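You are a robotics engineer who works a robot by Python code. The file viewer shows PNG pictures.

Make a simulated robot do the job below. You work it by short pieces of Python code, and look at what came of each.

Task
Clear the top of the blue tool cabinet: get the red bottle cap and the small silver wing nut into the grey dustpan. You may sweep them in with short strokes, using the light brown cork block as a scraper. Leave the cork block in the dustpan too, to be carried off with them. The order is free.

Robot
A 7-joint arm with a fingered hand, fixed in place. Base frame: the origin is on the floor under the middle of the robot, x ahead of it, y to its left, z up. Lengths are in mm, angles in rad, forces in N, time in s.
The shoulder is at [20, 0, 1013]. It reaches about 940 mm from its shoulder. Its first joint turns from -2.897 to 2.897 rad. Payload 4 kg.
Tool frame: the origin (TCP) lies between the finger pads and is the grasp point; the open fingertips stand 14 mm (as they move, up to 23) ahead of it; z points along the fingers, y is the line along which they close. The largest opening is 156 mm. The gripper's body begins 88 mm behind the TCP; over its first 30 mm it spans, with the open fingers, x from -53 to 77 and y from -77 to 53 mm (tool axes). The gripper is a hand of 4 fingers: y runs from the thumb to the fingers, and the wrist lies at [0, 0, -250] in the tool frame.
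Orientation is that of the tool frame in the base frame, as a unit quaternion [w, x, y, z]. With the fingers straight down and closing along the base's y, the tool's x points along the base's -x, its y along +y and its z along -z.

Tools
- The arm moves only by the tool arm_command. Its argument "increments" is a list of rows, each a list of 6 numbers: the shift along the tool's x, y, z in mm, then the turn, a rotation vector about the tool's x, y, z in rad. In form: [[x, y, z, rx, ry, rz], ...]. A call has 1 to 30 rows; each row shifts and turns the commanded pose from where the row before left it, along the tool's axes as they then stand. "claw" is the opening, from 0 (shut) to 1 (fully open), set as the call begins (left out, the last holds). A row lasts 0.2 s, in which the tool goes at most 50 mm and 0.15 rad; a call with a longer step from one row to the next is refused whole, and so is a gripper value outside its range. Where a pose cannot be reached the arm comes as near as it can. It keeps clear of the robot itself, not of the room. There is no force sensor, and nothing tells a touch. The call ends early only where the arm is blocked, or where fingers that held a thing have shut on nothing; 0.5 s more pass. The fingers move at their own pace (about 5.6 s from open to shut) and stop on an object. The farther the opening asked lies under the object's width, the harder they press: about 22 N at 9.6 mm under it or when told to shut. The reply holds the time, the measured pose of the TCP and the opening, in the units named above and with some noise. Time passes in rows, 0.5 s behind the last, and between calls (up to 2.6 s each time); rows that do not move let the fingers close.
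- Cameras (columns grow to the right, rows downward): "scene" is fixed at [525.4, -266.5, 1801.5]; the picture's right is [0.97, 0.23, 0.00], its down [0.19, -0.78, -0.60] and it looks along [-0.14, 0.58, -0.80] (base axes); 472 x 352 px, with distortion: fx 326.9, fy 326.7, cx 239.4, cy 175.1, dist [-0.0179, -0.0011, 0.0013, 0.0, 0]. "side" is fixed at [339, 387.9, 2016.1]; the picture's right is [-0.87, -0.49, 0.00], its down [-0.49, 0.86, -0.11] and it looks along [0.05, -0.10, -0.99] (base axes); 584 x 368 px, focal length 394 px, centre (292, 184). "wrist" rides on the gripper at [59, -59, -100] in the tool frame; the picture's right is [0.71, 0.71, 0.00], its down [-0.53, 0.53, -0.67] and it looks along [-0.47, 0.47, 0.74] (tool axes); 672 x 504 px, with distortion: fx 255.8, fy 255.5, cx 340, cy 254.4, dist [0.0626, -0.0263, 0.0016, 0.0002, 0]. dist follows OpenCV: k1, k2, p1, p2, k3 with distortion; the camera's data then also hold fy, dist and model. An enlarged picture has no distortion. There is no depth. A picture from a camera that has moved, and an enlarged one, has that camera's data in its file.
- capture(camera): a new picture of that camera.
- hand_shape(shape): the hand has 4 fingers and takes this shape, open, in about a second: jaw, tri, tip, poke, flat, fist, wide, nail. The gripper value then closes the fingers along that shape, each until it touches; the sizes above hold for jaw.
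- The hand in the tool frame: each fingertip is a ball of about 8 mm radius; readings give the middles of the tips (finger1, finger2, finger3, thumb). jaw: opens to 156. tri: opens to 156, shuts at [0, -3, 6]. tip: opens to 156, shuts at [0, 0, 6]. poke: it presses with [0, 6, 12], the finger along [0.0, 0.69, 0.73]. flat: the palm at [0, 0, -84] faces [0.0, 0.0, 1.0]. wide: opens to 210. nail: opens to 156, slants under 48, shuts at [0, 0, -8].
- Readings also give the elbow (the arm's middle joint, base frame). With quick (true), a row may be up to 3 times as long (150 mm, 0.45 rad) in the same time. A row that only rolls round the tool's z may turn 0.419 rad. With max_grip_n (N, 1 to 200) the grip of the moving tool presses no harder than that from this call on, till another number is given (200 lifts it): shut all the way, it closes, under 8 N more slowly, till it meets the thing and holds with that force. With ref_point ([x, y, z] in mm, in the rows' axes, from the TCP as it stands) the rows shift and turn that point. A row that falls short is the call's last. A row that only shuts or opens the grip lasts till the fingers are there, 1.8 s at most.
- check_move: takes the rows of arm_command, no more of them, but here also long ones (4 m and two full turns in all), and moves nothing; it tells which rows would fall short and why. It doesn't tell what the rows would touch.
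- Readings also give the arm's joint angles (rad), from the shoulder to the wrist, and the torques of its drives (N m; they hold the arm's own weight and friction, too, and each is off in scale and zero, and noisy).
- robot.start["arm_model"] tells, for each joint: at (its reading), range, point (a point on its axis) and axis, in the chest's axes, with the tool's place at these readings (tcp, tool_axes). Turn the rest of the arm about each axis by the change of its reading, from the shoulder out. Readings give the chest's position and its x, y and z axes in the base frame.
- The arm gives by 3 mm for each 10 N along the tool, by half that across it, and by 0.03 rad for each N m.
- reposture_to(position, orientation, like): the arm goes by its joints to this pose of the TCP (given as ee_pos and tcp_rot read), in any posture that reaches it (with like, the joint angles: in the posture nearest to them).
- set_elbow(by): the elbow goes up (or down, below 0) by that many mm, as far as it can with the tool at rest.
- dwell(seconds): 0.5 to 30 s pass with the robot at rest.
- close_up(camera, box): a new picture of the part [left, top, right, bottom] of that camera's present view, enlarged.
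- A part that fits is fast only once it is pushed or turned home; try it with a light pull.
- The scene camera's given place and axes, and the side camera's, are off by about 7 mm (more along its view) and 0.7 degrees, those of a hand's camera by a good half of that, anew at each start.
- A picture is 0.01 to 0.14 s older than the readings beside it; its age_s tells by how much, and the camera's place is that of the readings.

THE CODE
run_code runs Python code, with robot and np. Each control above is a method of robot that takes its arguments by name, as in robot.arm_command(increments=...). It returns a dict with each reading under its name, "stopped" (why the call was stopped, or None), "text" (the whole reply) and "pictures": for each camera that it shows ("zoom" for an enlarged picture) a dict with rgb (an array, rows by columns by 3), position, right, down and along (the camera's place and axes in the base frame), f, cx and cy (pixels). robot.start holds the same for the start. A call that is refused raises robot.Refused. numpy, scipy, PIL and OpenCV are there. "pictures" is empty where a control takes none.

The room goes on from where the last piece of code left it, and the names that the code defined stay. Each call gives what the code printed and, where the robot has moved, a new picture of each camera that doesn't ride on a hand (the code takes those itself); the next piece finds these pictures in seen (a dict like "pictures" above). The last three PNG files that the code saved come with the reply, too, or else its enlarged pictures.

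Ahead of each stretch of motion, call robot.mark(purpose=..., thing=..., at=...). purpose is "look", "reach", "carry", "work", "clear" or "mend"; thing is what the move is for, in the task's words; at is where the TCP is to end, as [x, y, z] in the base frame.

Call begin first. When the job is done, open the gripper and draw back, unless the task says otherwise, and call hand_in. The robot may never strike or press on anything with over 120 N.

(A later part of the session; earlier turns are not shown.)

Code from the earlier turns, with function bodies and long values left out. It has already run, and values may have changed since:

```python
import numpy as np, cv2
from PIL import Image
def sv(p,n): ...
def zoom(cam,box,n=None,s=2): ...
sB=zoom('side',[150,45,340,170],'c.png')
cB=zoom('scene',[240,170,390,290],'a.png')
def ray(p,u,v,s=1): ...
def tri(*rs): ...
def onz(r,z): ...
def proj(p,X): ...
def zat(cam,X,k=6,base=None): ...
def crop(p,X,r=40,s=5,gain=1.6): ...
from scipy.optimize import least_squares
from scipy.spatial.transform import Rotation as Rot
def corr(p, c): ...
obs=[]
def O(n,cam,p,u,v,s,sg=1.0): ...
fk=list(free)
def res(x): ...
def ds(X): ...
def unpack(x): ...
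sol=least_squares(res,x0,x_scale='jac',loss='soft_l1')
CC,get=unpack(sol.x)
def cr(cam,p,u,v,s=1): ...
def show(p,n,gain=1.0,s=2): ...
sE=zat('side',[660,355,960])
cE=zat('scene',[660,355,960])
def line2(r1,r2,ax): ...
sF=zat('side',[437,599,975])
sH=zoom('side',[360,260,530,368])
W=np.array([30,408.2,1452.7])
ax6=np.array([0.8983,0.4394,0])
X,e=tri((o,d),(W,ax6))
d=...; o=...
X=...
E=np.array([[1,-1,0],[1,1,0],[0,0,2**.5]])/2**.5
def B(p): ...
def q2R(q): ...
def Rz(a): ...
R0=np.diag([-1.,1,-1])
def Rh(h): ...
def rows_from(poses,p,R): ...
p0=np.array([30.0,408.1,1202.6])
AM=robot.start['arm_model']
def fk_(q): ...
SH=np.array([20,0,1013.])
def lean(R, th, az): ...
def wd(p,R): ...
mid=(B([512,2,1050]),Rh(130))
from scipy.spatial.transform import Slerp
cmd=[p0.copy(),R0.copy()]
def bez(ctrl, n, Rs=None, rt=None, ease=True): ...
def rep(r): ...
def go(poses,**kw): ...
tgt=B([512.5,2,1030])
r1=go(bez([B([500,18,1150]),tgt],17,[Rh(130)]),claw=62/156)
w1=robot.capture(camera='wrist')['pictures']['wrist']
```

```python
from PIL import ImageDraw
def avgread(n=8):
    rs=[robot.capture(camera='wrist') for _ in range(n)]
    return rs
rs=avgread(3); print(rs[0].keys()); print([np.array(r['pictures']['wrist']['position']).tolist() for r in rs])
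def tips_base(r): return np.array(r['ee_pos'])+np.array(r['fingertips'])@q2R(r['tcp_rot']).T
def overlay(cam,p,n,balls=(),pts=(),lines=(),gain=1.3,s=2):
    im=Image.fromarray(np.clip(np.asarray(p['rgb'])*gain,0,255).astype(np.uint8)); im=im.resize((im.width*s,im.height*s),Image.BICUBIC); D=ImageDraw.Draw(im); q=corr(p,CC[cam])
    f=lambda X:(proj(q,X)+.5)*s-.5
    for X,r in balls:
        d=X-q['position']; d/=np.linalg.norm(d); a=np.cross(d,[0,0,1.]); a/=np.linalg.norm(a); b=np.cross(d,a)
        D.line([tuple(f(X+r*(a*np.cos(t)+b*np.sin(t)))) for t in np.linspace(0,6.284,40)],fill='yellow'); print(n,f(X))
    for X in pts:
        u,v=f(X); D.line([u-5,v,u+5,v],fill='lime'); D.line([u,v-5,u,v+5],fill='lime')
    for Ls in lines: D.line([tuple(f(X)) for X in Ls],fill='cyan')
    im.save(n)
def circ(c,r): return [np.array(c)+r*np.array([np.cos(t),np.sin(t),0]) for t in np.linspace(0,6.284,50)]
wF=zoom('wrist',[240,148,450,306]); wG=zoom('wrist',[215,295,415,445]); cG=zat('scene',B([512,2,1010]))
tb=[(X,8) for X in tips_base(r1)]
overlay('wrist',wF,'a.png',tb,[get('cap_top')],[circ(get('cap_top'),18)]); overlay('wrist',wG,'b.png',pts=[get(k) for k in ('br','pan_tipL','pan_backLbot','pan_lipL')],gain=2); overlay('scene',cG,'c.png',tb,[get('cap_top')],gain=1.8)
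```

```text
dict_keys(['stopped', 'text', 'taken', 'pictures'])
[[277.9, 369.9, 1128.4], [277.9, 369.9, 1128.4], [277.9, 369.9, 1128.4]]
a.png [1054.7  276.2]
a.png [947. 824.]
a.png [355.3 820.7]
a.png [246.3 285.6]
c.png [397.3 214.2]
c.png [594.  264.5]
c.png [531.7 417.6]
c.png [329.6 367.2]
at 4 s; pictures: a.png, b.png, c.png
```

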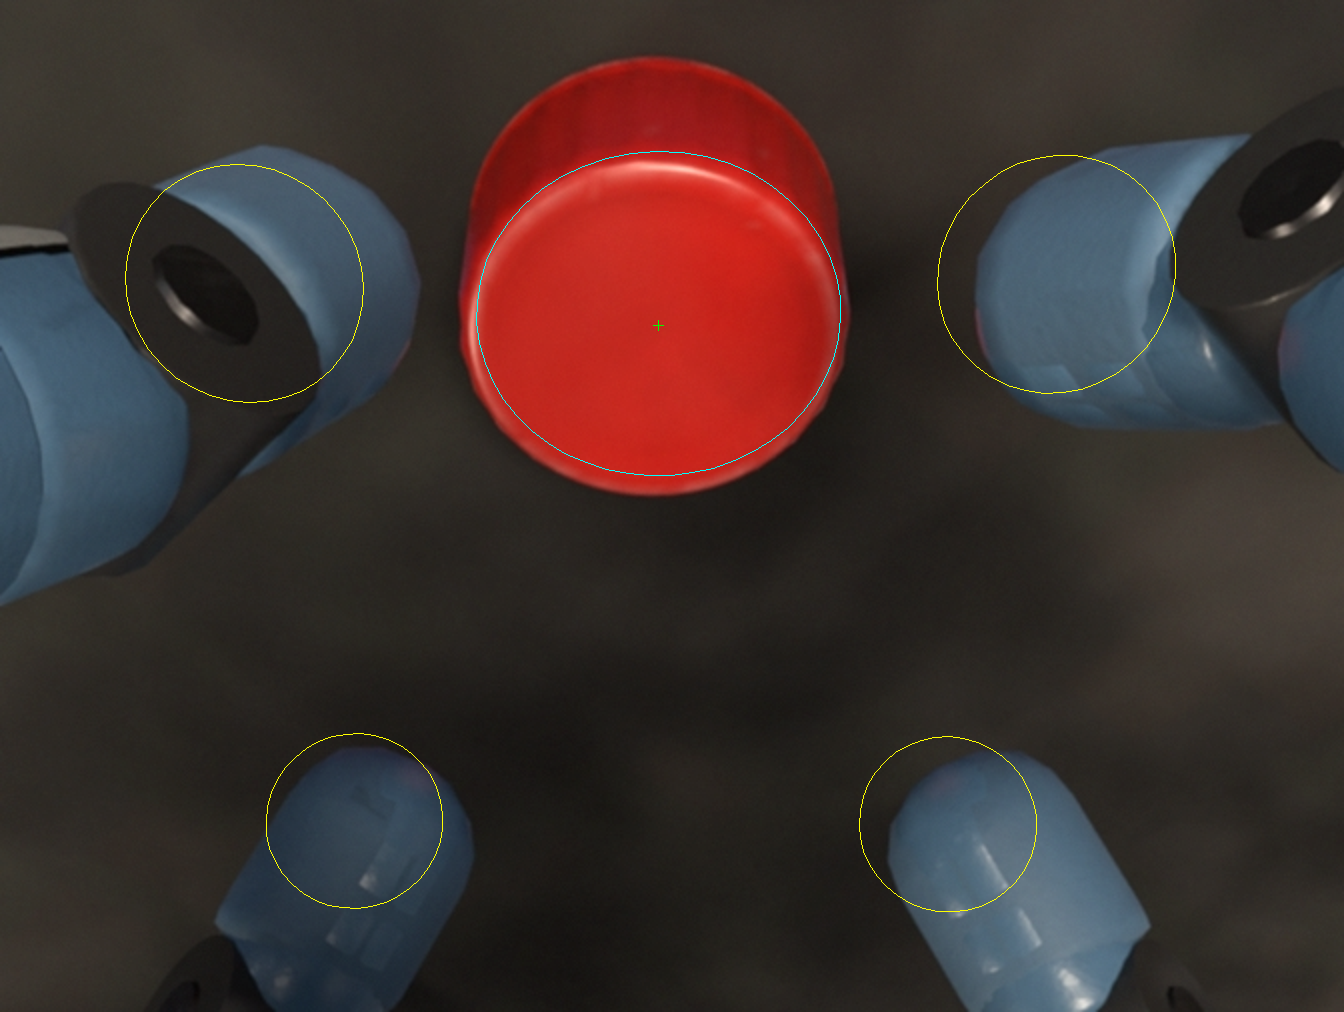

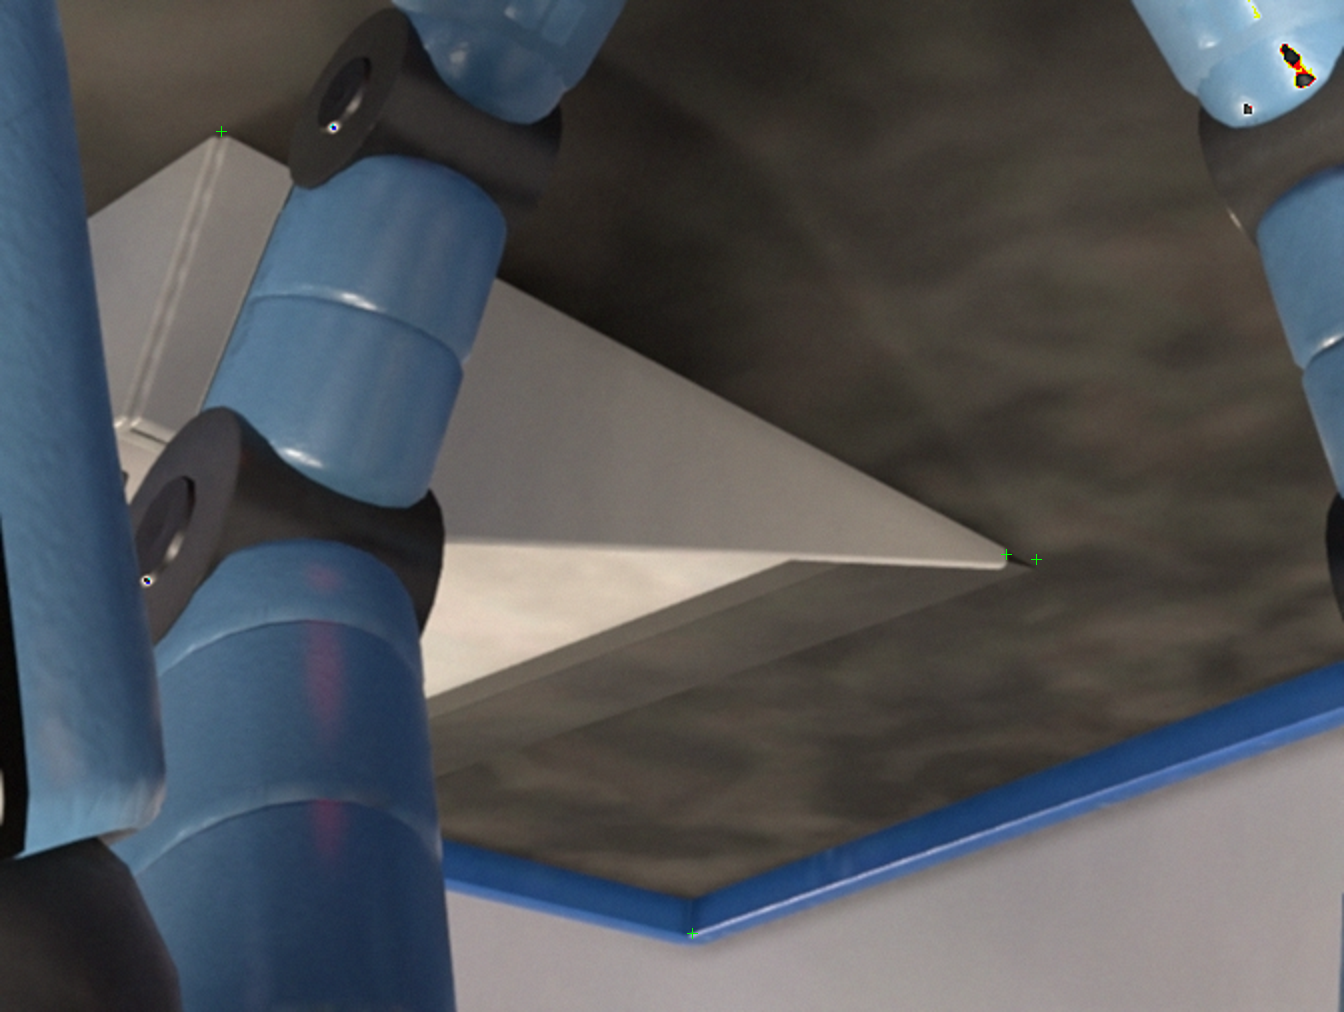

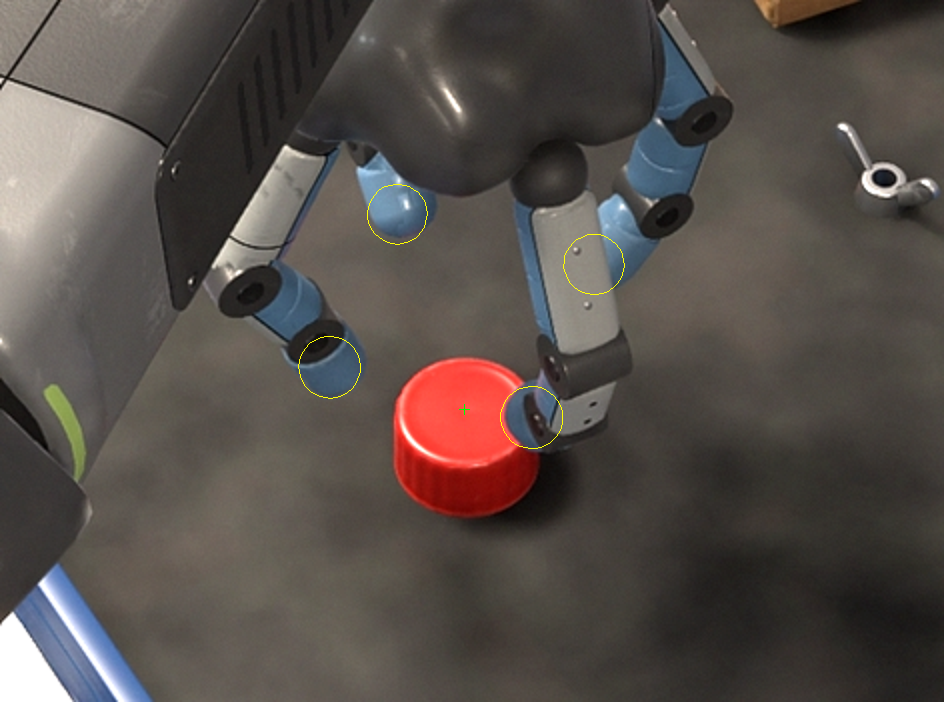

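```python
known={}
tb1=tips_base(r1)
for i,uv in enumerate([(1102,288),(982,842),(382,838),(294,285)]):
    known[f't1_{i}']=tb1[i]; O(f't1_{i}','wrist',wF,*uv,2,4)
O('t1_0','scene',cG,402,211,2,1.5); O('t1_3','scene',cG,332,365,2,1.5)
O('cap_top','wrist',wF,654,338,2,2); O('pan_backLbot','wrist',wG,221,133,2,1.5); O('pan_lipL','wrist',wG,1035,566,2,1.5); O('pan_tipL','wrist',wG,1004,563,2,1.5)
O('br','wrist',wG,693,934,2,1.2); O('br0','wrist',wG,691,898,2,1.2); O('pan_backL','wrist',wG,127,426,2,2)
O('pan_lipL','side',sE,467,413,2,1);O('pan_lipL','scene',cE,519,265,2,1)
_unp=unpack
def unpack(x):
    C,g=_unp(x); return C,(lambda n: known[n] if n in known else g(n))
def refit():
    global sol,CC,get
    sol=least_squares(res,sol.x,x_scale='jac',loss='soft_l1'); CC,get=unpack(sol.x)
    for k in CC: print(k,CC[k][:3],np.degrees(CC[k][3:]).round(2).tolist())
    cov=np.linalg.pinv(sol.jac.T@sol.jac); print(sol.x[18:25],'sd',np.sqrt(np.diag(cov))[18:25])
    rr=res(sol.x)[:-18].reshape(-1,2); print('rms',rr.std()); print([(o[0],o[1],e) for o,e in zip(obs,rr) if np.abs(e).max()>1.5])
    for k in fk: print(k,ds(get(k)))
refit()
ct=get('cap_top')
overlay('wrist',wF,'a.png',tb,[ct],[circ(ct-[0,0,1],18.5),circ(ct-[0,0,22],18.5)])
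```

```text
side [-0.3 -7.2  3.5] [-0.36, 0.08, -0.36]
scene [-7.6 -3.  -4.3] [-0.45, 0.54, 0.32]
wrist [-3.  -2.4  2.7] [-0.19, -0.04, -0.04]
[529.5 344.1   0.8 663.7 443.5 969.3 957.9] sd [0.8 0.7 0.  1.  0.8 1.  1.2]
rms 0.47283556305726293
[('fr', 'side', array([0.6, 1.8])), ('br0', 'side', array([-2.4, -0.9])), ('fl0', 'scene', array([-2. ,  0.3])), ('t1_3', 'wrist', array([-0.8,  1.6])), ('br', 'wrist', array([-0.7,  1.5]))]
cap_top [509.6   0.1 982.3]
nut [661.5  17.5 968.6]
nutw1 [657.5  33.5 978.4]
nutw2 [666.1   2.2 978. ]
cork1 [778.2  73.2 988.2]
cork2 [669.7  88.5 992.4]
cork3 [681.6 150.5 985.6]
cork4 [787.9 133.5 988.1]
pan_tipL [ 731.3 -208.5  963.3]
pan_tipR [ 696.8 -448.6  963.5]
pan_backL [ 530.4 -180.  1008.6]
pan_backR [ 496.8 -419.2 1007.7]
pan_backLbot [ 530.2 -179.9  959.9]
pan_lipL [ 743.4 -210.5  960.2]
pan_lipR [ 708.7 -449.   962.6]
pan_floorL [ 696.6 -208.6  967.9]
hole [ 401.4 -283.5 1019.8]
rib4 [ 622.  -316.   961.6]
rib1 [ 634.6 -225.8  962.6]
rib7 [ 609.  -404.8  963.5]
a.png [1096.   286.4]
a.png [979.4 832. ]
a.png [387.4 829.6]
a.png [287.2 297.4]
at 4 s; pictures: a.png
```

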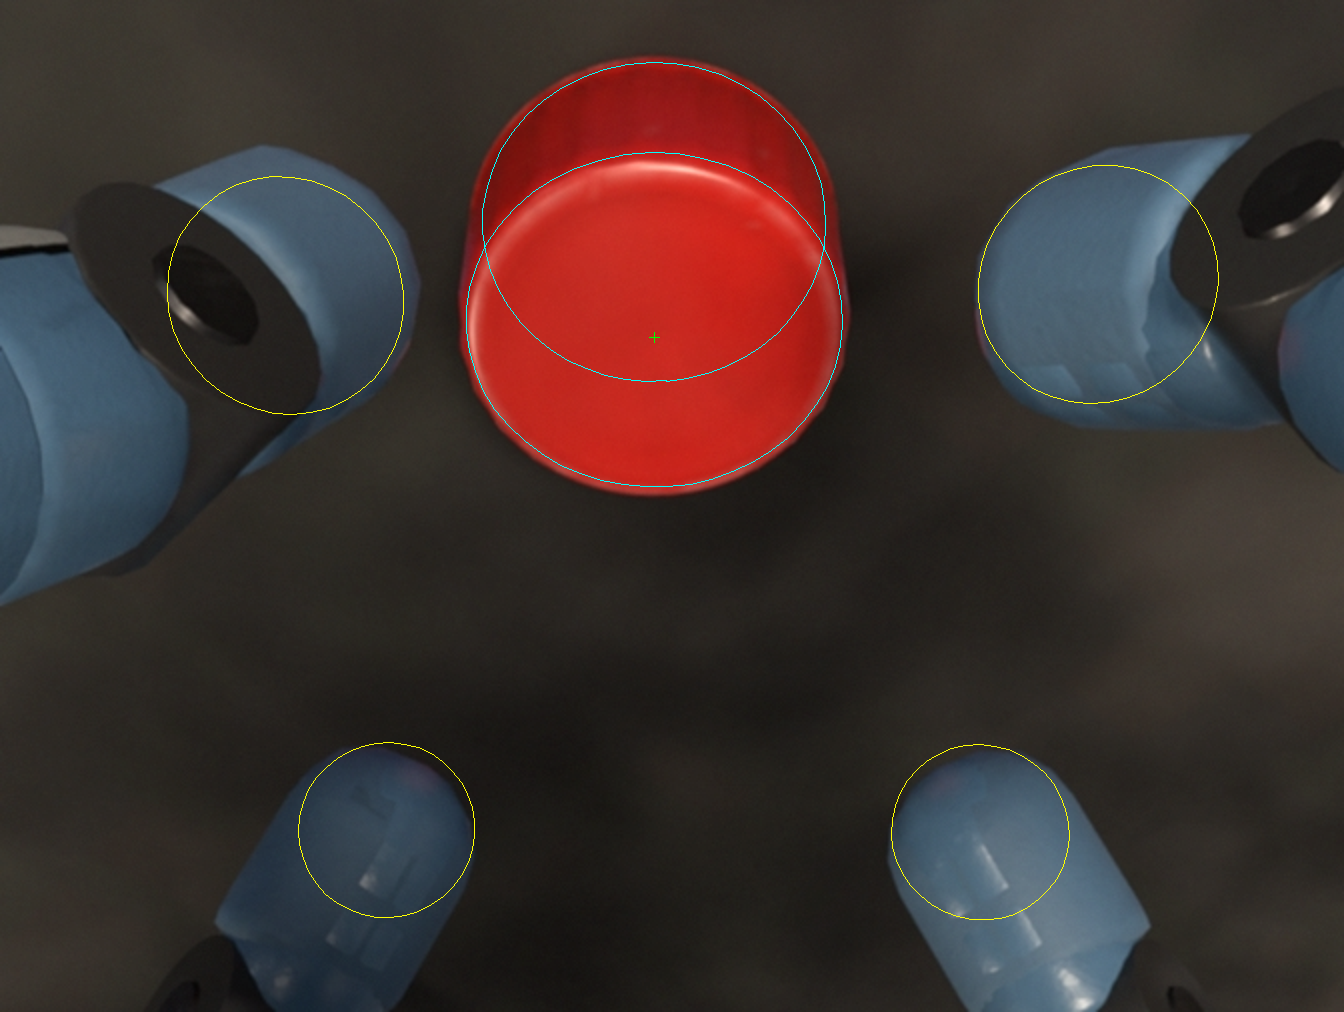

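```python
tgt=B([509.7,0.6,979.5])
robot.mark(purpose='reach',thing='red bottle cap',at=tgt.tolist())
r=go(bez([B([509.7,0.6,1005]),tgt],5),claw=52/156)
r2=go([(cmd[0],cmd[1])],claw=0,max_grip_n=8)
w=robot.capture(camera='wrist')['pictures']['wrist']; show(w,'a.png',1.3); print(r2['text'])
```

```text
t 5.5 stopped None ds [507.8   2.3 979.3] err [-2.5 -0.1 -0.2] rot err deg [-0.16, 0.2, 0.05]
 gap 51.8 tips [[34.3, -0.2, 7.0], [0.1, 34.5, 5.7], [-33.5, -0.2, 5.5], [0.0, -33.7, 6.7]]
 q [0.126, 0.871, 1.515, 1.573, 2.274, -1.531, -2.433] tau [-0.39, -12.83, 7.51, -5.36, -0.03, 0.06, 0.09] elbow [271.6, 5.3, 1222.6]
t 7.1 stopped None ds [508.1   2.  979.9] err [-2.1 -0.1  0.4] rot err deg [-0.16, 0.2, 0.05]
 gap 34.7 tips [[24.8, -0.1, 6.2], [0.1, 26.5, 6.0], [-25.9, -0.7, 5.5], [0.4, -24.1, 5.7]]
 q [0.126, 0.871, 1.515, 1.574, 2.274, -1.529, -2.433] tau [-0.66, -13.39, 7.65, -5.7, 0.04, -0.08, 0.03] elbow [275.0, 5.2, 1218.6]
time: 7.1
ee_pos: [357.9, 360.7, 979.9]
tcp_rot: [-0.001, 0.422, 0.906, -0.002]
finger_gap: 34.7
shape: jaw
fingertips: [[24.8, -0.1, 6.2], [0.1, 26.5, 6.0], [-25.9, -0.7, 5.5], [0.4, -24.1, 5.7]]
joint angles: [0.126, 0.871, 1.515, 1.574, 2.274, -1.529, -2.433]
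joint torques: [-0.66, -13.39, 7.65, -5.7, 0.04, -0.08, 0.03]
elbow: [275.0, 5.2, 1218.6]
joints allow a turn about the tool's z of: [5.76, -0.698]
chest position: [0.1, -0.3, 1012.3]
chest axes: [[1.0, 0.0, 0.0], [0.0, 1.0, 0.0], [0.0, 0.0, 1.0]]
at 7 s; pictures: scene, side, a.png
```

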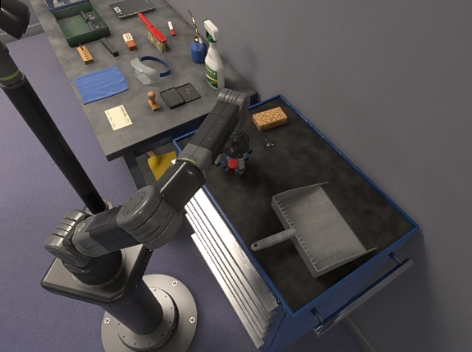

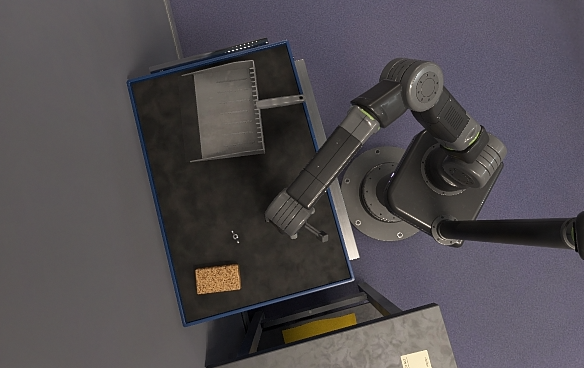

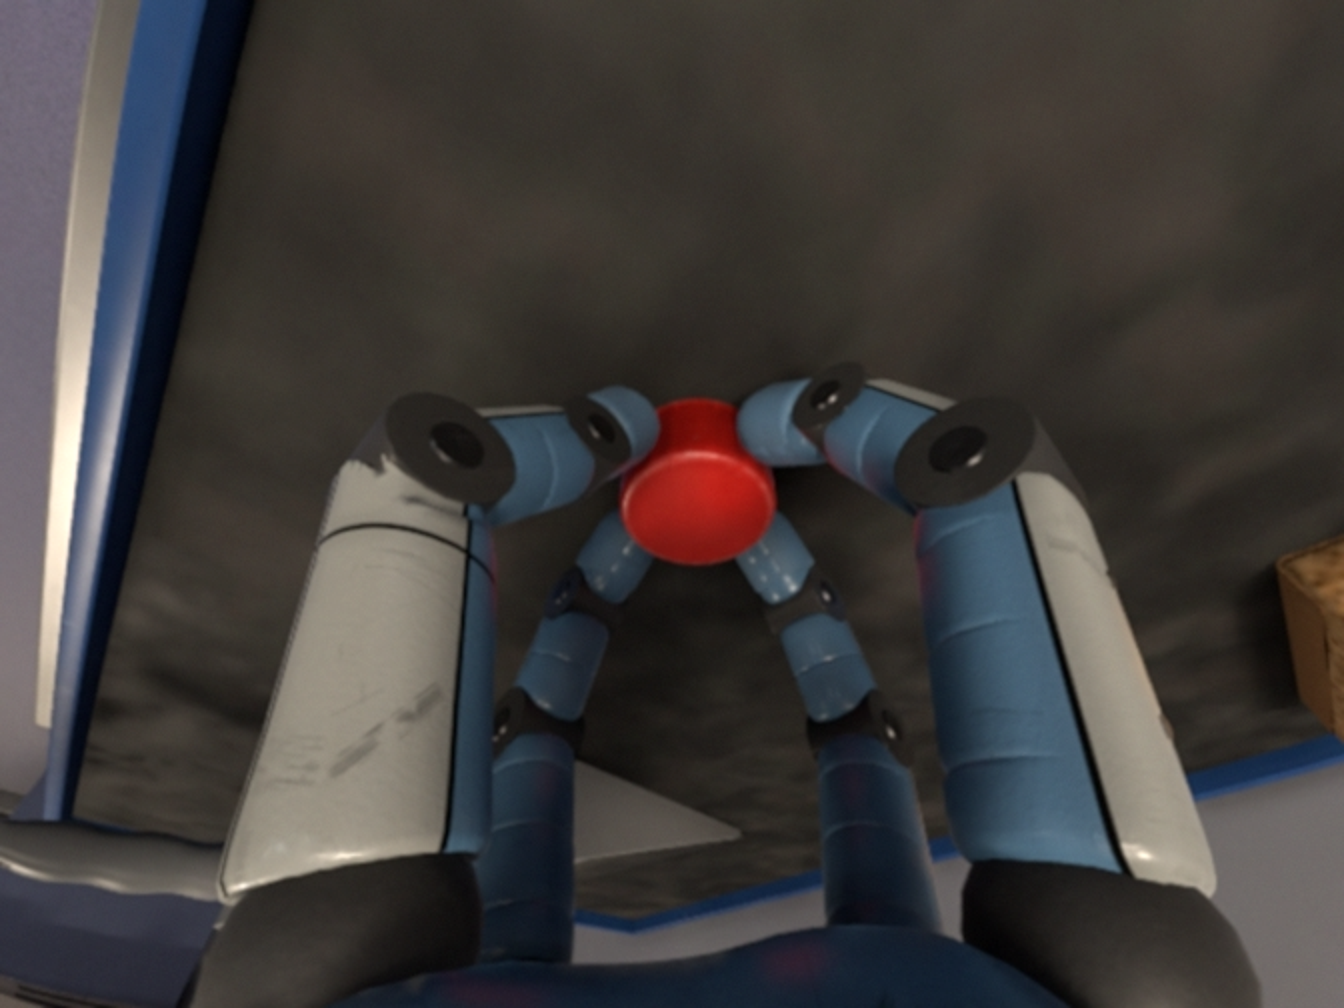

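```python
def tool_plane(r,p,u,v,s,ax,val):
    o,d=cr('wrist',p,u,v,s); R=q2R(r['tcp_rot']); o=R.T@(o-np.array(r['ee_pos'])); d=R.T@d; return o+d*(val-o[ax])/d[ax]
print('gap35',tool_plane(r2,w,457,443,2,0,10),tool_plane(r2,w,957,450,2,1,-10),tool_plane(r2,w,825,395,2,1,-9))
print('gap63',tool_plane(r1,w1,372,416,2,0,10),tool_plane(r1,w1,1035,420,2,1,-10),tool_plane(r1,w1,886,355,2,1,-9))
PO=(ds(get('pan_backL'))+ds(get('pan_backR')))/2; PO[2]=0
wv=ds(get('pan_backL'))-ds(get('pan_backR')); wv[2]=0; wv/=np.linalg.norm(wv); uv_=np.array([wv[1],-wv[0],0])
def PAN(u,w,z): return B(PO+u*uv_+w*wv+[0,0,z])
def topan(X): x=ds(X)-PO; return np.array([x@uv_,x@wv,x[2]])
print([ (k,topan(get(k))) for k in fk if k.startswith('pan') or k.startswith('rib')])
print('tooth',topan(tri(cr('side',sB,661,572,2),cr('scene',cB,265,180,2))[0]),'kink',topan(tri(cr('side',sB,580,628,2),cr('scene',cB,312,120,2))[0]))
for th in (0,4,5,6): print(th,wd(PAN(126,62,982),lean(Rh(90),th,-20)))
```

```text
gap35 [ 10.  -53.1 -41.9] [ 53.8 -10.  -43.9] [ 41.7  -9.  -14.1]
gap63 [ 10.  -64.5 -46.2] [ 62.4 -10.  -44.4] [ 53.3  -9.  -12.3]
[('pan_tipL', array([202.9, 120.5, 963.3])), ('pan_tipR', array([ 202.2, -122.1,  963.5])), ('pan_backL', array([  -0. ,  120.7, 1008.6])), ('pan_backR', array([  -0. , -120.7, 1007.7])), ('pan_backLbot', array([ -0.2, 120.9, 959.9])), ('pan_lipL', array([215.2, 120.2, 960.2])), ('pan_lipR', array([ 214. , -120.8,  962.6])), ('pan_floorL', array([168.6, 115.6, 967.9])), ('rib4', array([109.6,  -1.1, 961.6])), ('rib1', array([109.6,  89.9, 962.6])), ('rib7', array([109.2, -90.9, 963.5]))]
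tooth [  12.3   99.8 1007.2] kink [  50.3  120.7 1008.5]
0 711.9
4 695.1
5 690.9
6 686.7
at 7 s; pictures: none, as the robot has not moved
```

```python
tgt=PAN(120,62,985.3)
path=bez([B([510,0,1075]),PAN(100,75,1105),tgt],16,[lean(Rh(95),9,-18),lean(Rh(82),6.5,-20)],[0,.75,1])
for p,R in path: print(topan(p),wd(p,R))
robot.mark(purpose='carry',thing='red bottle cap',at=tgt.tolist())
assert all(topan(p)[2]>1040 for p,R in path if 85<topan(p)[1]<165)
r3=go(path)
w3=robot.capture(camera='wrist')['pictures']['wrist']; show(w3,'a.png',1.2)
c3=zat('scene',tgt,5); show(c3,'b.png',1.4)
```

```text
[-45.2 296.1 988.1] 543.6
[ -42.8  292.4 1001.5] 549.0
[ -36.9  283.6 1017.1] 557.4
[ -27.4  269.1 1031.9] 568.1
[ -14.8  250.2 1044.5] 580.1
[   0.1  228.  1054.1] 593.0
[  16.4  203.8 1060.5] 606.3
[  33.6  178.5 1063.4] 619.6
[  51.   153.2 1062.8] 632.2
[  67.9  128.9 1058.3] 643.6
[  83.7  106.9 1049.8] 652.9
[  97.2   88.6 1037.5] 665.7
[ 107.7   75.1 1022.4] 674.3
[ 114.6   67.1 1006.8] 678.6
[118.3  63.3 993.7] 680.0
[120.   62.  985.3] 680.1
Traceback (most recent call last):
  File "code19", line 5, in <module>
    assert all(topan(p)[2]>1040 for p,R in path if 85<topan(p)[1]<165)
           ~~~^^^^^^^^^^^^^^^^^^^^^^^^^^^^^^^^^^^^^^^^^^^^^^^^^^^^^^^^
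AssertionError
at 7 s; pictures: none, as the robot has not moved
```

```python
robot.mark(purpose='carry',thing='red bottle cap',at=tgt.tolist())
r3=go(path)
w3=robot.capture(camera='wrist')['pictures']['wrist']; show(w3,'a.png',1.2)
c3=zat('scene',tgt,5); show(c3,'b.png',1.4)
```

```text
t 10.9 stopped None ds [ 640.  -255.1  986.5] err [-0.6 -0.8  1.2] rot err deg [-0.31, -0.2, -0.31]
 gap 34.2 tips [[24.8, -0.1, 6.2], [0.1, 26.5, 6.0], [-24.2, 0.2, 5.5], [0.4, -24.1, 5.7]]
 q [-0.091, 1.103, 1.216, 0.627, 2.089, -1.648, -2.318] tau [0.05, -21.39, 4.97, -4.29, 0.12, 0.02, 0.12] elbow [313.6, 62.4, 1148.1]
at 11 s; pictures: scene, side, a.png, b.png
```

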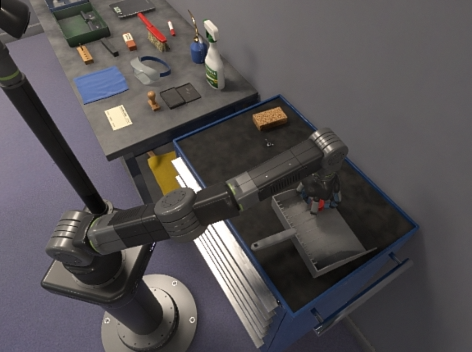

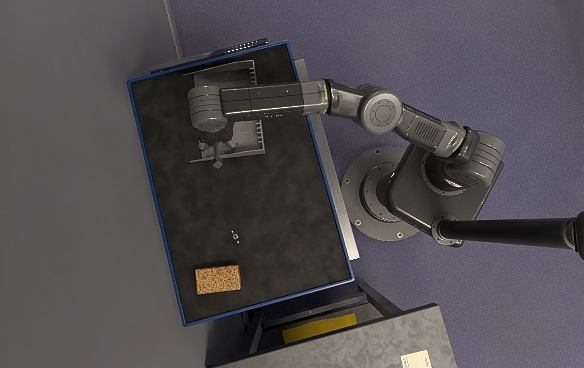

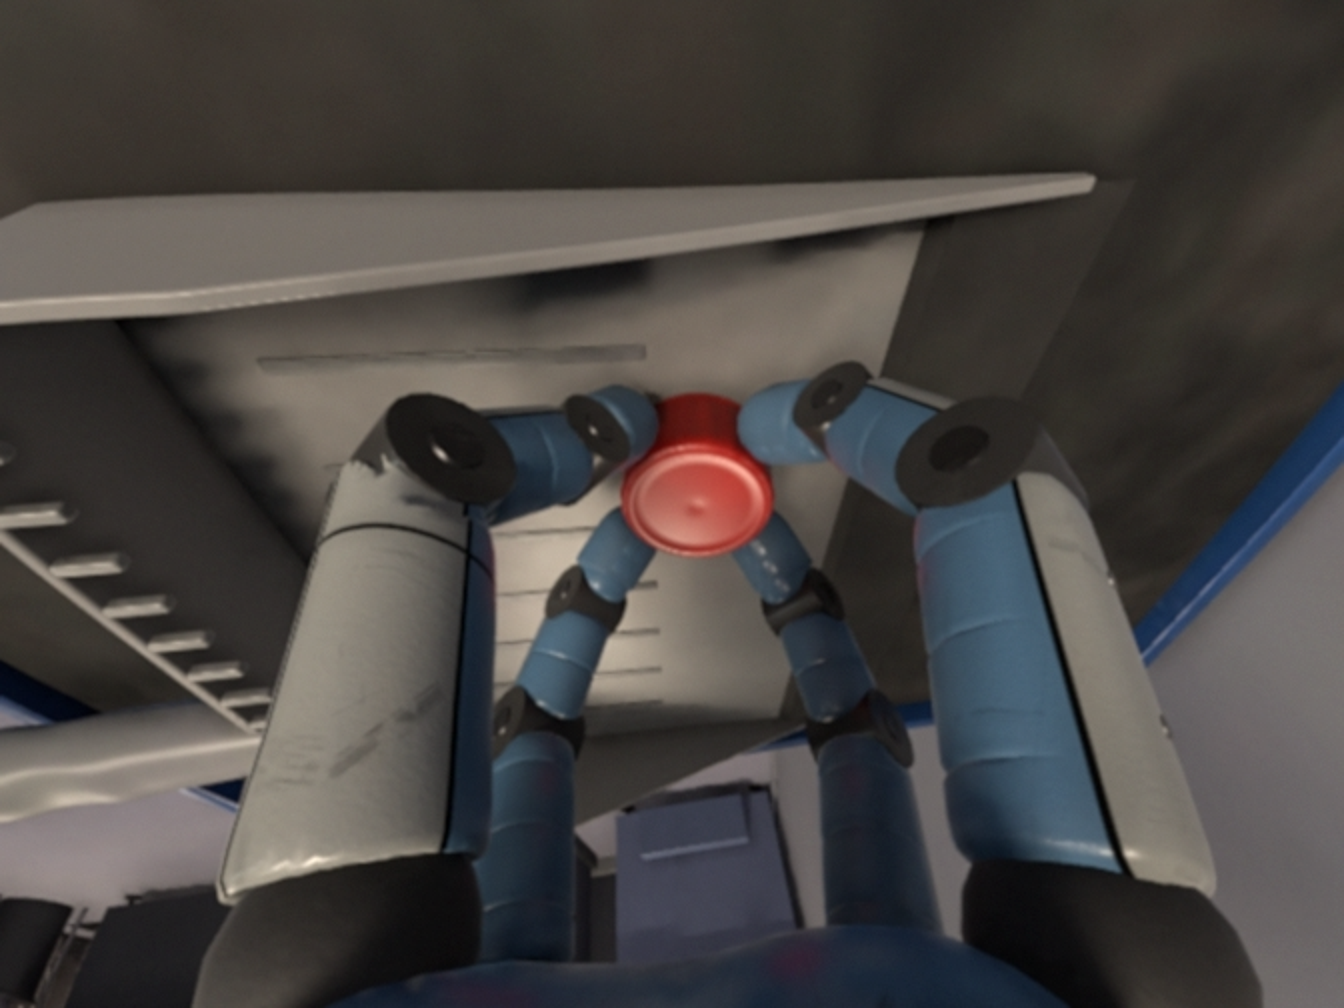

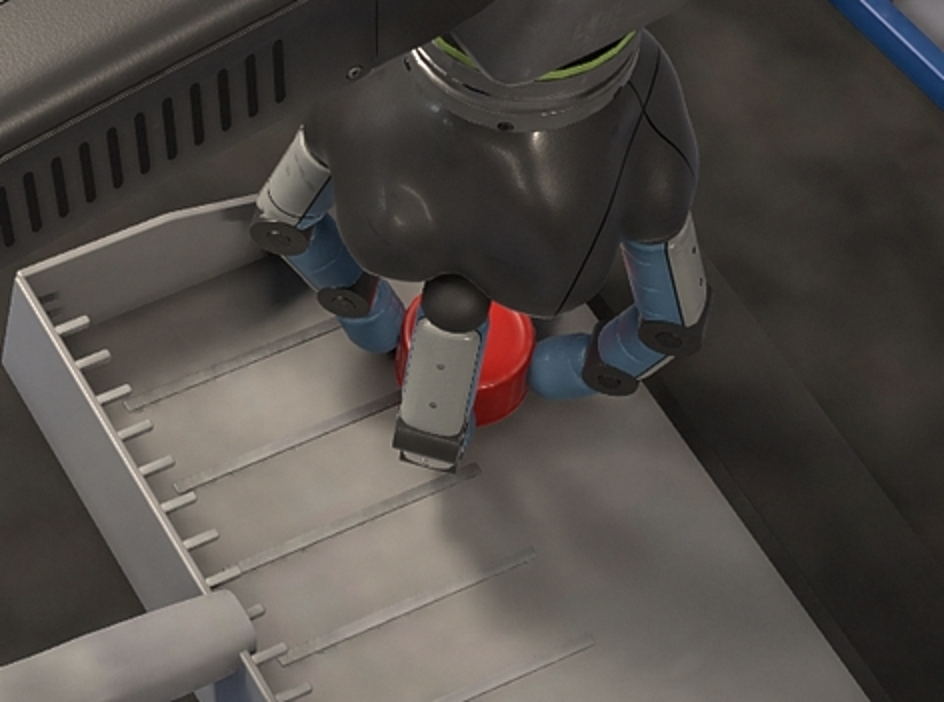

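```python
O('pan_tipL','wrist',w3,1091,184,2,1);O('pan_lipL','wrist',w3,1135,180,2,1);O('rib1','wrist',w3,645,352,2,.7);O('pan_backLbot','wrist',w3,40,203,2,1)
refit()
nut=ds(get('nut'))
up=PAN(116,68,1028)
robot.mark(purpose='clear',thing='red bottle cap',at=up.tolist())
r=go([(cmd[0],cmd[1])]+bez([PAN(119,62,1010),up],4,[lean(Rh(82),9,-20)]),claw=50/156)
tgt=B([nut[0]-2,nut[1],1003])
path=bez([PAN(105,110,1055),B([650,5,1060]),tgt],11,[lean(Rh(105),4,3)])
print([ (round(p[2]),wd(p,R)) for p,R in path])
robot.mark(purpose='reach',thing='small silver wing nut',at=tgt.tolist())
r4=go(path,claw=32/156)
w4=robot.capture(camera='wrist')['pictures']['wrist']
wH=zat('wrist',get('nut')+[0,0,12],4,w4); cH=zat('scene',get('nut'))
tb=[(X,8) for X in tips_base(r4)]; pts=[get(k) for k in ('nut','nutw1','nutw2')]
overlay('wrist',wH,'a.png',tb,pts,[circ(get('nut')-[0,0,9],7.5)]); overlay('scene',cH,'b.png',tb,pts,gain=1.6); show(w4,'c.png',1.2)
```

```text
side [-0.2 -8.4  1.2] [-0.4, 0.03, -0.35]
scene [-7.7 -3.1 -6.8] [-0.45, 0.59, 0.3]
wrist [-3.1 -2.5  2.6] [-0.25, -0.02, -0.06]
[530.7 344.3   0.8 665.2 444.8 969.4 958.1] sd [0.6 0.5 0.  0.8 0.7 0.9 1.1]
rms 0.5470068861834937
[('br', 'side', array([-1.7,  0.2])), ('br0', 'side', array([-2.7, -0.8])), ('fl0', 'scene', array([-2. ,  0.3])), ('pan_lipL', 'wrist', array([0.7, 1.6]))]
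cap_top [510.   -0.2 981.9]
nut [662.6  17.2 968.7]
nutw1 [658.6  33.2 978.4]
nutw2 [667.2   1.9 978.1]
cork1 [779.6  73.  988.6]
cork2 [670.8  88.3 992.7]
cork3 [682.7 150.4 985.7]
cork4 [789.4 133.4 988.3]
pan_tipL [ 733.2 -209.9  963.4]
pan_tipR [ 698.  -450.   963.7]
pan_backL [ 531.  -180.6 1008.6]
pan_backR [ 497.4 -420.4 1007.9]
pan_backLbot [ 531.  -180.1  959.6]
pan_lipL [ 744.7 -211.5  961. ]
pan_lipR [ 709.9 -450.4  962.8]
pan_floorL [ 697.8 -209.4  968.2]
hole [ 401.8 -284.5 1020. ]
rib4 [ 622.9 -317.   961.8]
rib1 [ 635.1 -227.3  964.7]
rib7 [ 610.  -406.1  963.6]
t 13.3 stopped None ds [ 636.5 -249.4 1028.6] err [-0.3 -1.7  0.6] rot err deg [0.17, -0.25, -0.13]
 gap 48.0 tips [[33.1, 0.0, 5.8], [-0.1, 33.5, 7.3], [-33.3, 0.8, 5.9], [-0.5, -33.0, 7.2]]
 q [-0.073, 1.038, 1.246, 0.644, 2.101, -1.658, -2.307] tau [-0.38, -20.63, 5.11, -5.11, 0.04, 0.17, 0.03] elbow [301.4, 55.5, 1169.5]
[(1033, 678.6), (1039, 676.4), (1043, 673.8), (1046, 671.6), (1047, 670.3), (1046, 670.3), (1043, 671.3), (1036, 672.9), (1026, 674.2), (1013, 674.4), (1003, 673.7)]
t 16.0 stopped None ds [ 661.4   15.7 1003.7] err [ 1.6 -0.5  0.7] rot err deg [-0.09, 0.03, -0.12]
 gap 30.9 tips [[23.9, 0.4, 6.3], [-0.1, 24.0, 5.0], [-24.0, -0.5, 6.4], [0.0, -24.2, 5.8]]
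 q [-0.456, 1.068, 1.272, 0.695, 2.093, -1.71, -2.272] tau [-0.08, -20.94, 5.55, -4.27, -0.05, 0.11, 0.1] elbow [267.6, 158.5, 1160.4]
a.png [1025.5  466.6]
a.png [966.8 892.3]
a.png [472.6 873.7]
a.png [438.7 464.1]
b.png [457.8 206.2]
b.png [549.1 262.3]
b.png [469.8 336.5]
b.png [378.3 274.4]
at 16 s; pictures: scene, side, a.png, b.png, c.png
```

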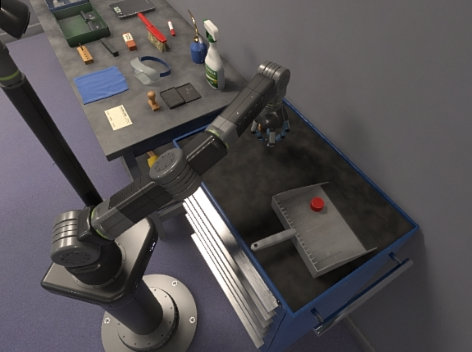

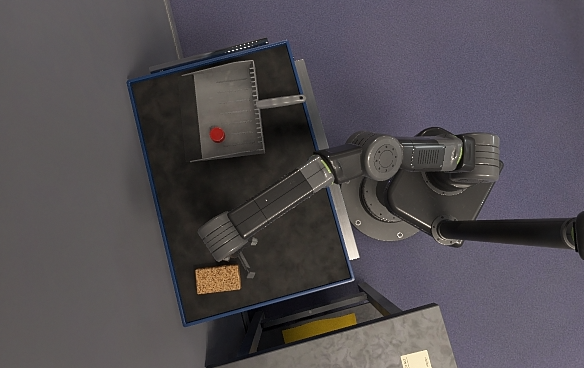

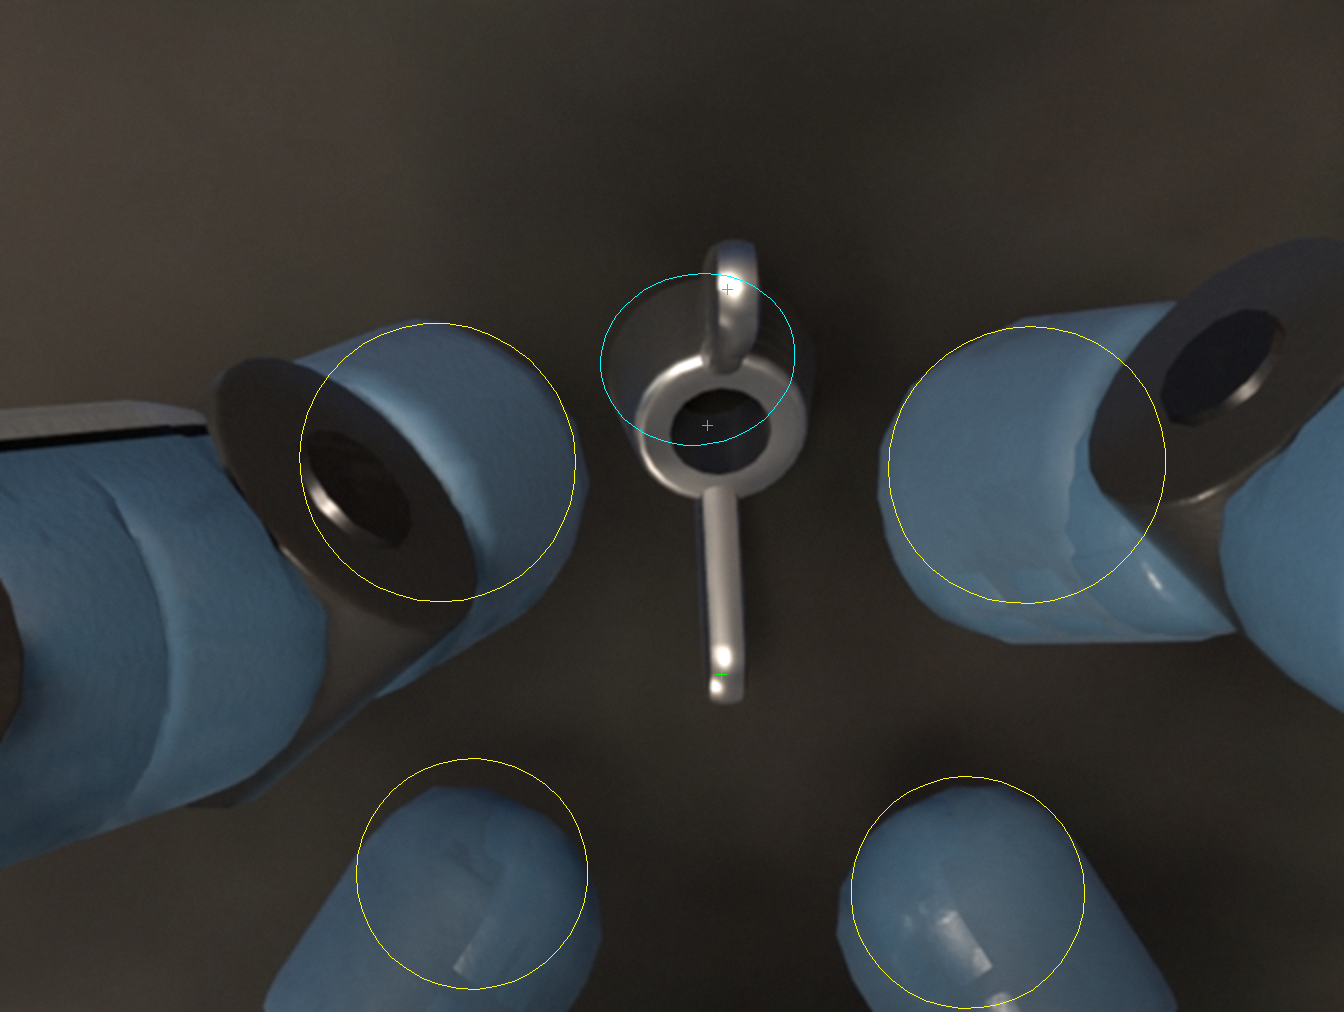

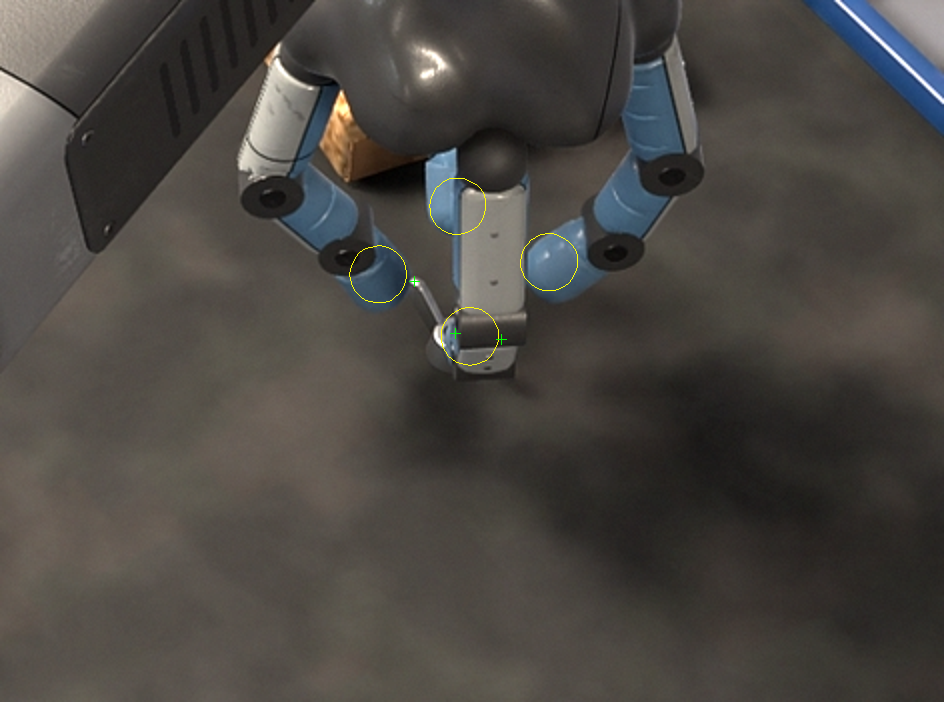

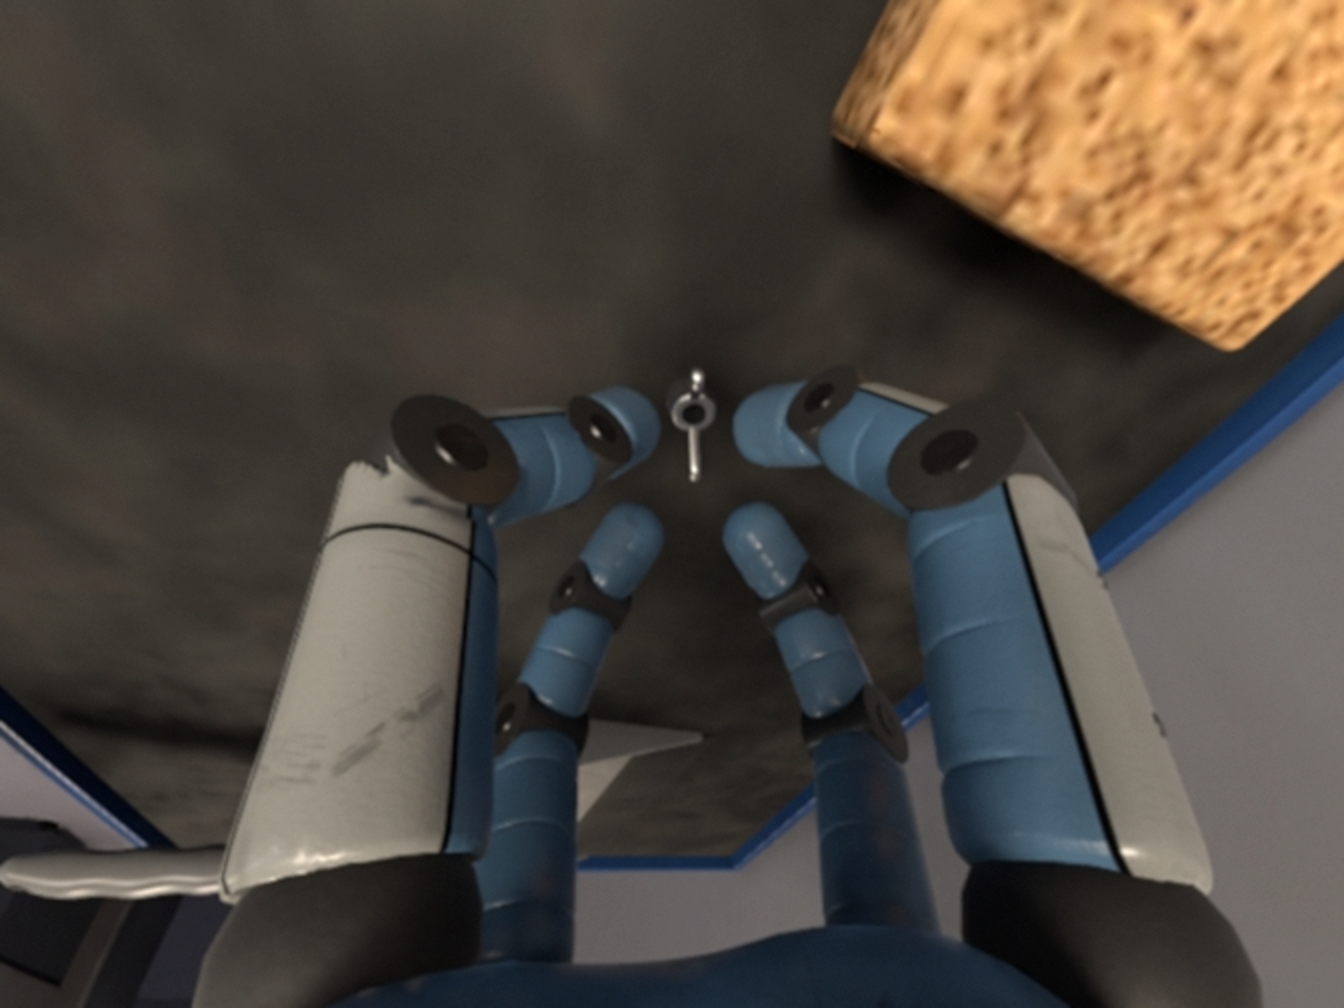

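```python
O('nut','wrist',wH,721,431,2,1.5);O('nutw1','wrist',wH,732,284,2,5);O('nutw2','wrist',wH,726,682,2,5)
refit(); nut=ds(get('nut')); print(nut, ds(onz(cr('wrist',wH,721,431,2),nut[2])))
wK=robot.close_up(camera='wrist',box=[400,0,672,204])['pictures']['zoom']
tgt=B([nut[0]+0.2,nut[1]+0.7,974.2])
robot.mark(purpose='reach',thing='small silver wing nut',at=tgt.tolist())
r5=go(bez([tgt],5,[lean(Rh(105),1.5,3)]),claw=25/156)
w5=robot.capture(camera='wrist')['pictures']['wrist']
wI=zat('wrist',get('nut'),4,w5); cI=zat('scene',get('nut'))
tb=[(X,8) for X in tips_base(r5)]; pts=[get(k) for k in ('nut','nutw1','nutw2')]; print([ds(t[0]) for t in tb])
overlay('wrist',wI,'a.png',tb,pts,[circ(get('nut')-[0,0,9],8)]); overlay('scene',cI,'b.png',tb,pts,gain=1.6)
```

```text
side [-0.3 -8.5  0.8] [-0.4, 0.03, -0.34]
scene [-7.8 -3.  -7.2] [-0.46, 0.6, 0.31]
wrist [-3.1 -2.5  2.6] [-0.27, -0.02, -0.06]
[531.  344.3   0.8 665.4 445.  969.3 958.1] sd [0.6 0.5 0.  0.8 0.6 0.9 1.1]
rms 0.5520895284810139
[('br', 'side', array([-1.7,  0.3])), ('br0', 'side', array([-2.7, -0.8])), ('fl0', 'scene', array([-2. ,  0.3]))]
cap_top [510.1  -0.3 981.8]
nut [663.6  16.8 968.4]
nutw1 [658.9  33.2 978.2]
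nutw2 [667.5   1.6 978.2]
cork1 [779.9  72.8 988.5]
cork2 [671.   88.2 992.6]
cork3 [683.  150.3 985.6]
cork4 [789.7 133.3 988.3]
pan_tipL [ 733.3 -210.   963.4]
pan_tipR [ 698.2 -450.4  963.6]
pan_backL [ 531.1 -180.8 1008.5]
pan_backR [ 497.5 -420.7 1007.9]
pan_backLbot [ 531.  -180.2  959.6]
pan_lipL [ 744.9 -211.7  960.8]
pan_lipR [ 710.1 -450.7  962.8]
pan_floorL [ 698.  -209.7  968.1]
hole [ 401.9 -284.6 1020. ]
rib4 [ 623.1 -317.3  961.7]
rib1 [ 635.1 -227.4  964.6]
rib7 [ 610.1 -406.3  963.6]
[663.6  16.8 968.4] [663.7  16.8 968.4]
t 17.6 stopped None ds [664.3  18.  974.7] err [-0.   0.7  0.5] rot err deg [0.18, -0.13, -0.3]
 gap 24.5 tips [[21.4, -0.2, 5.8], [-0.3, 19.5, 5.7], [-20.2, 0.6, 6.2], [-0.2, -20.2, 5.1]]
 q [-0.49, 1.121, 1.251, 0.653, 2.082, -1.717, -2.285] tau [-0.49, -19.45, 4.68, -4.29, -0.06, -0.05, 0.02] elbow [266.8, 168.9, 1144.7]
[array([675.1,  36.6, 969.3]), array([681.2,   7.9, 969.5]), array([654.8,   0.3, 968.2]), array([646.9,  28.1, 969.1])]
a.png [999.4 320.6]
a.png [934.2 682.2]
a.png [536.6 684.3]
a.png [503.8 342.7]
b.png [445.1 272.9]
b.png [519.5 326.6]
b.png [460.1 383.2]
b.png [382.4 330.2]
at 18 s; pictures: scene, side, a.png, b.png
```

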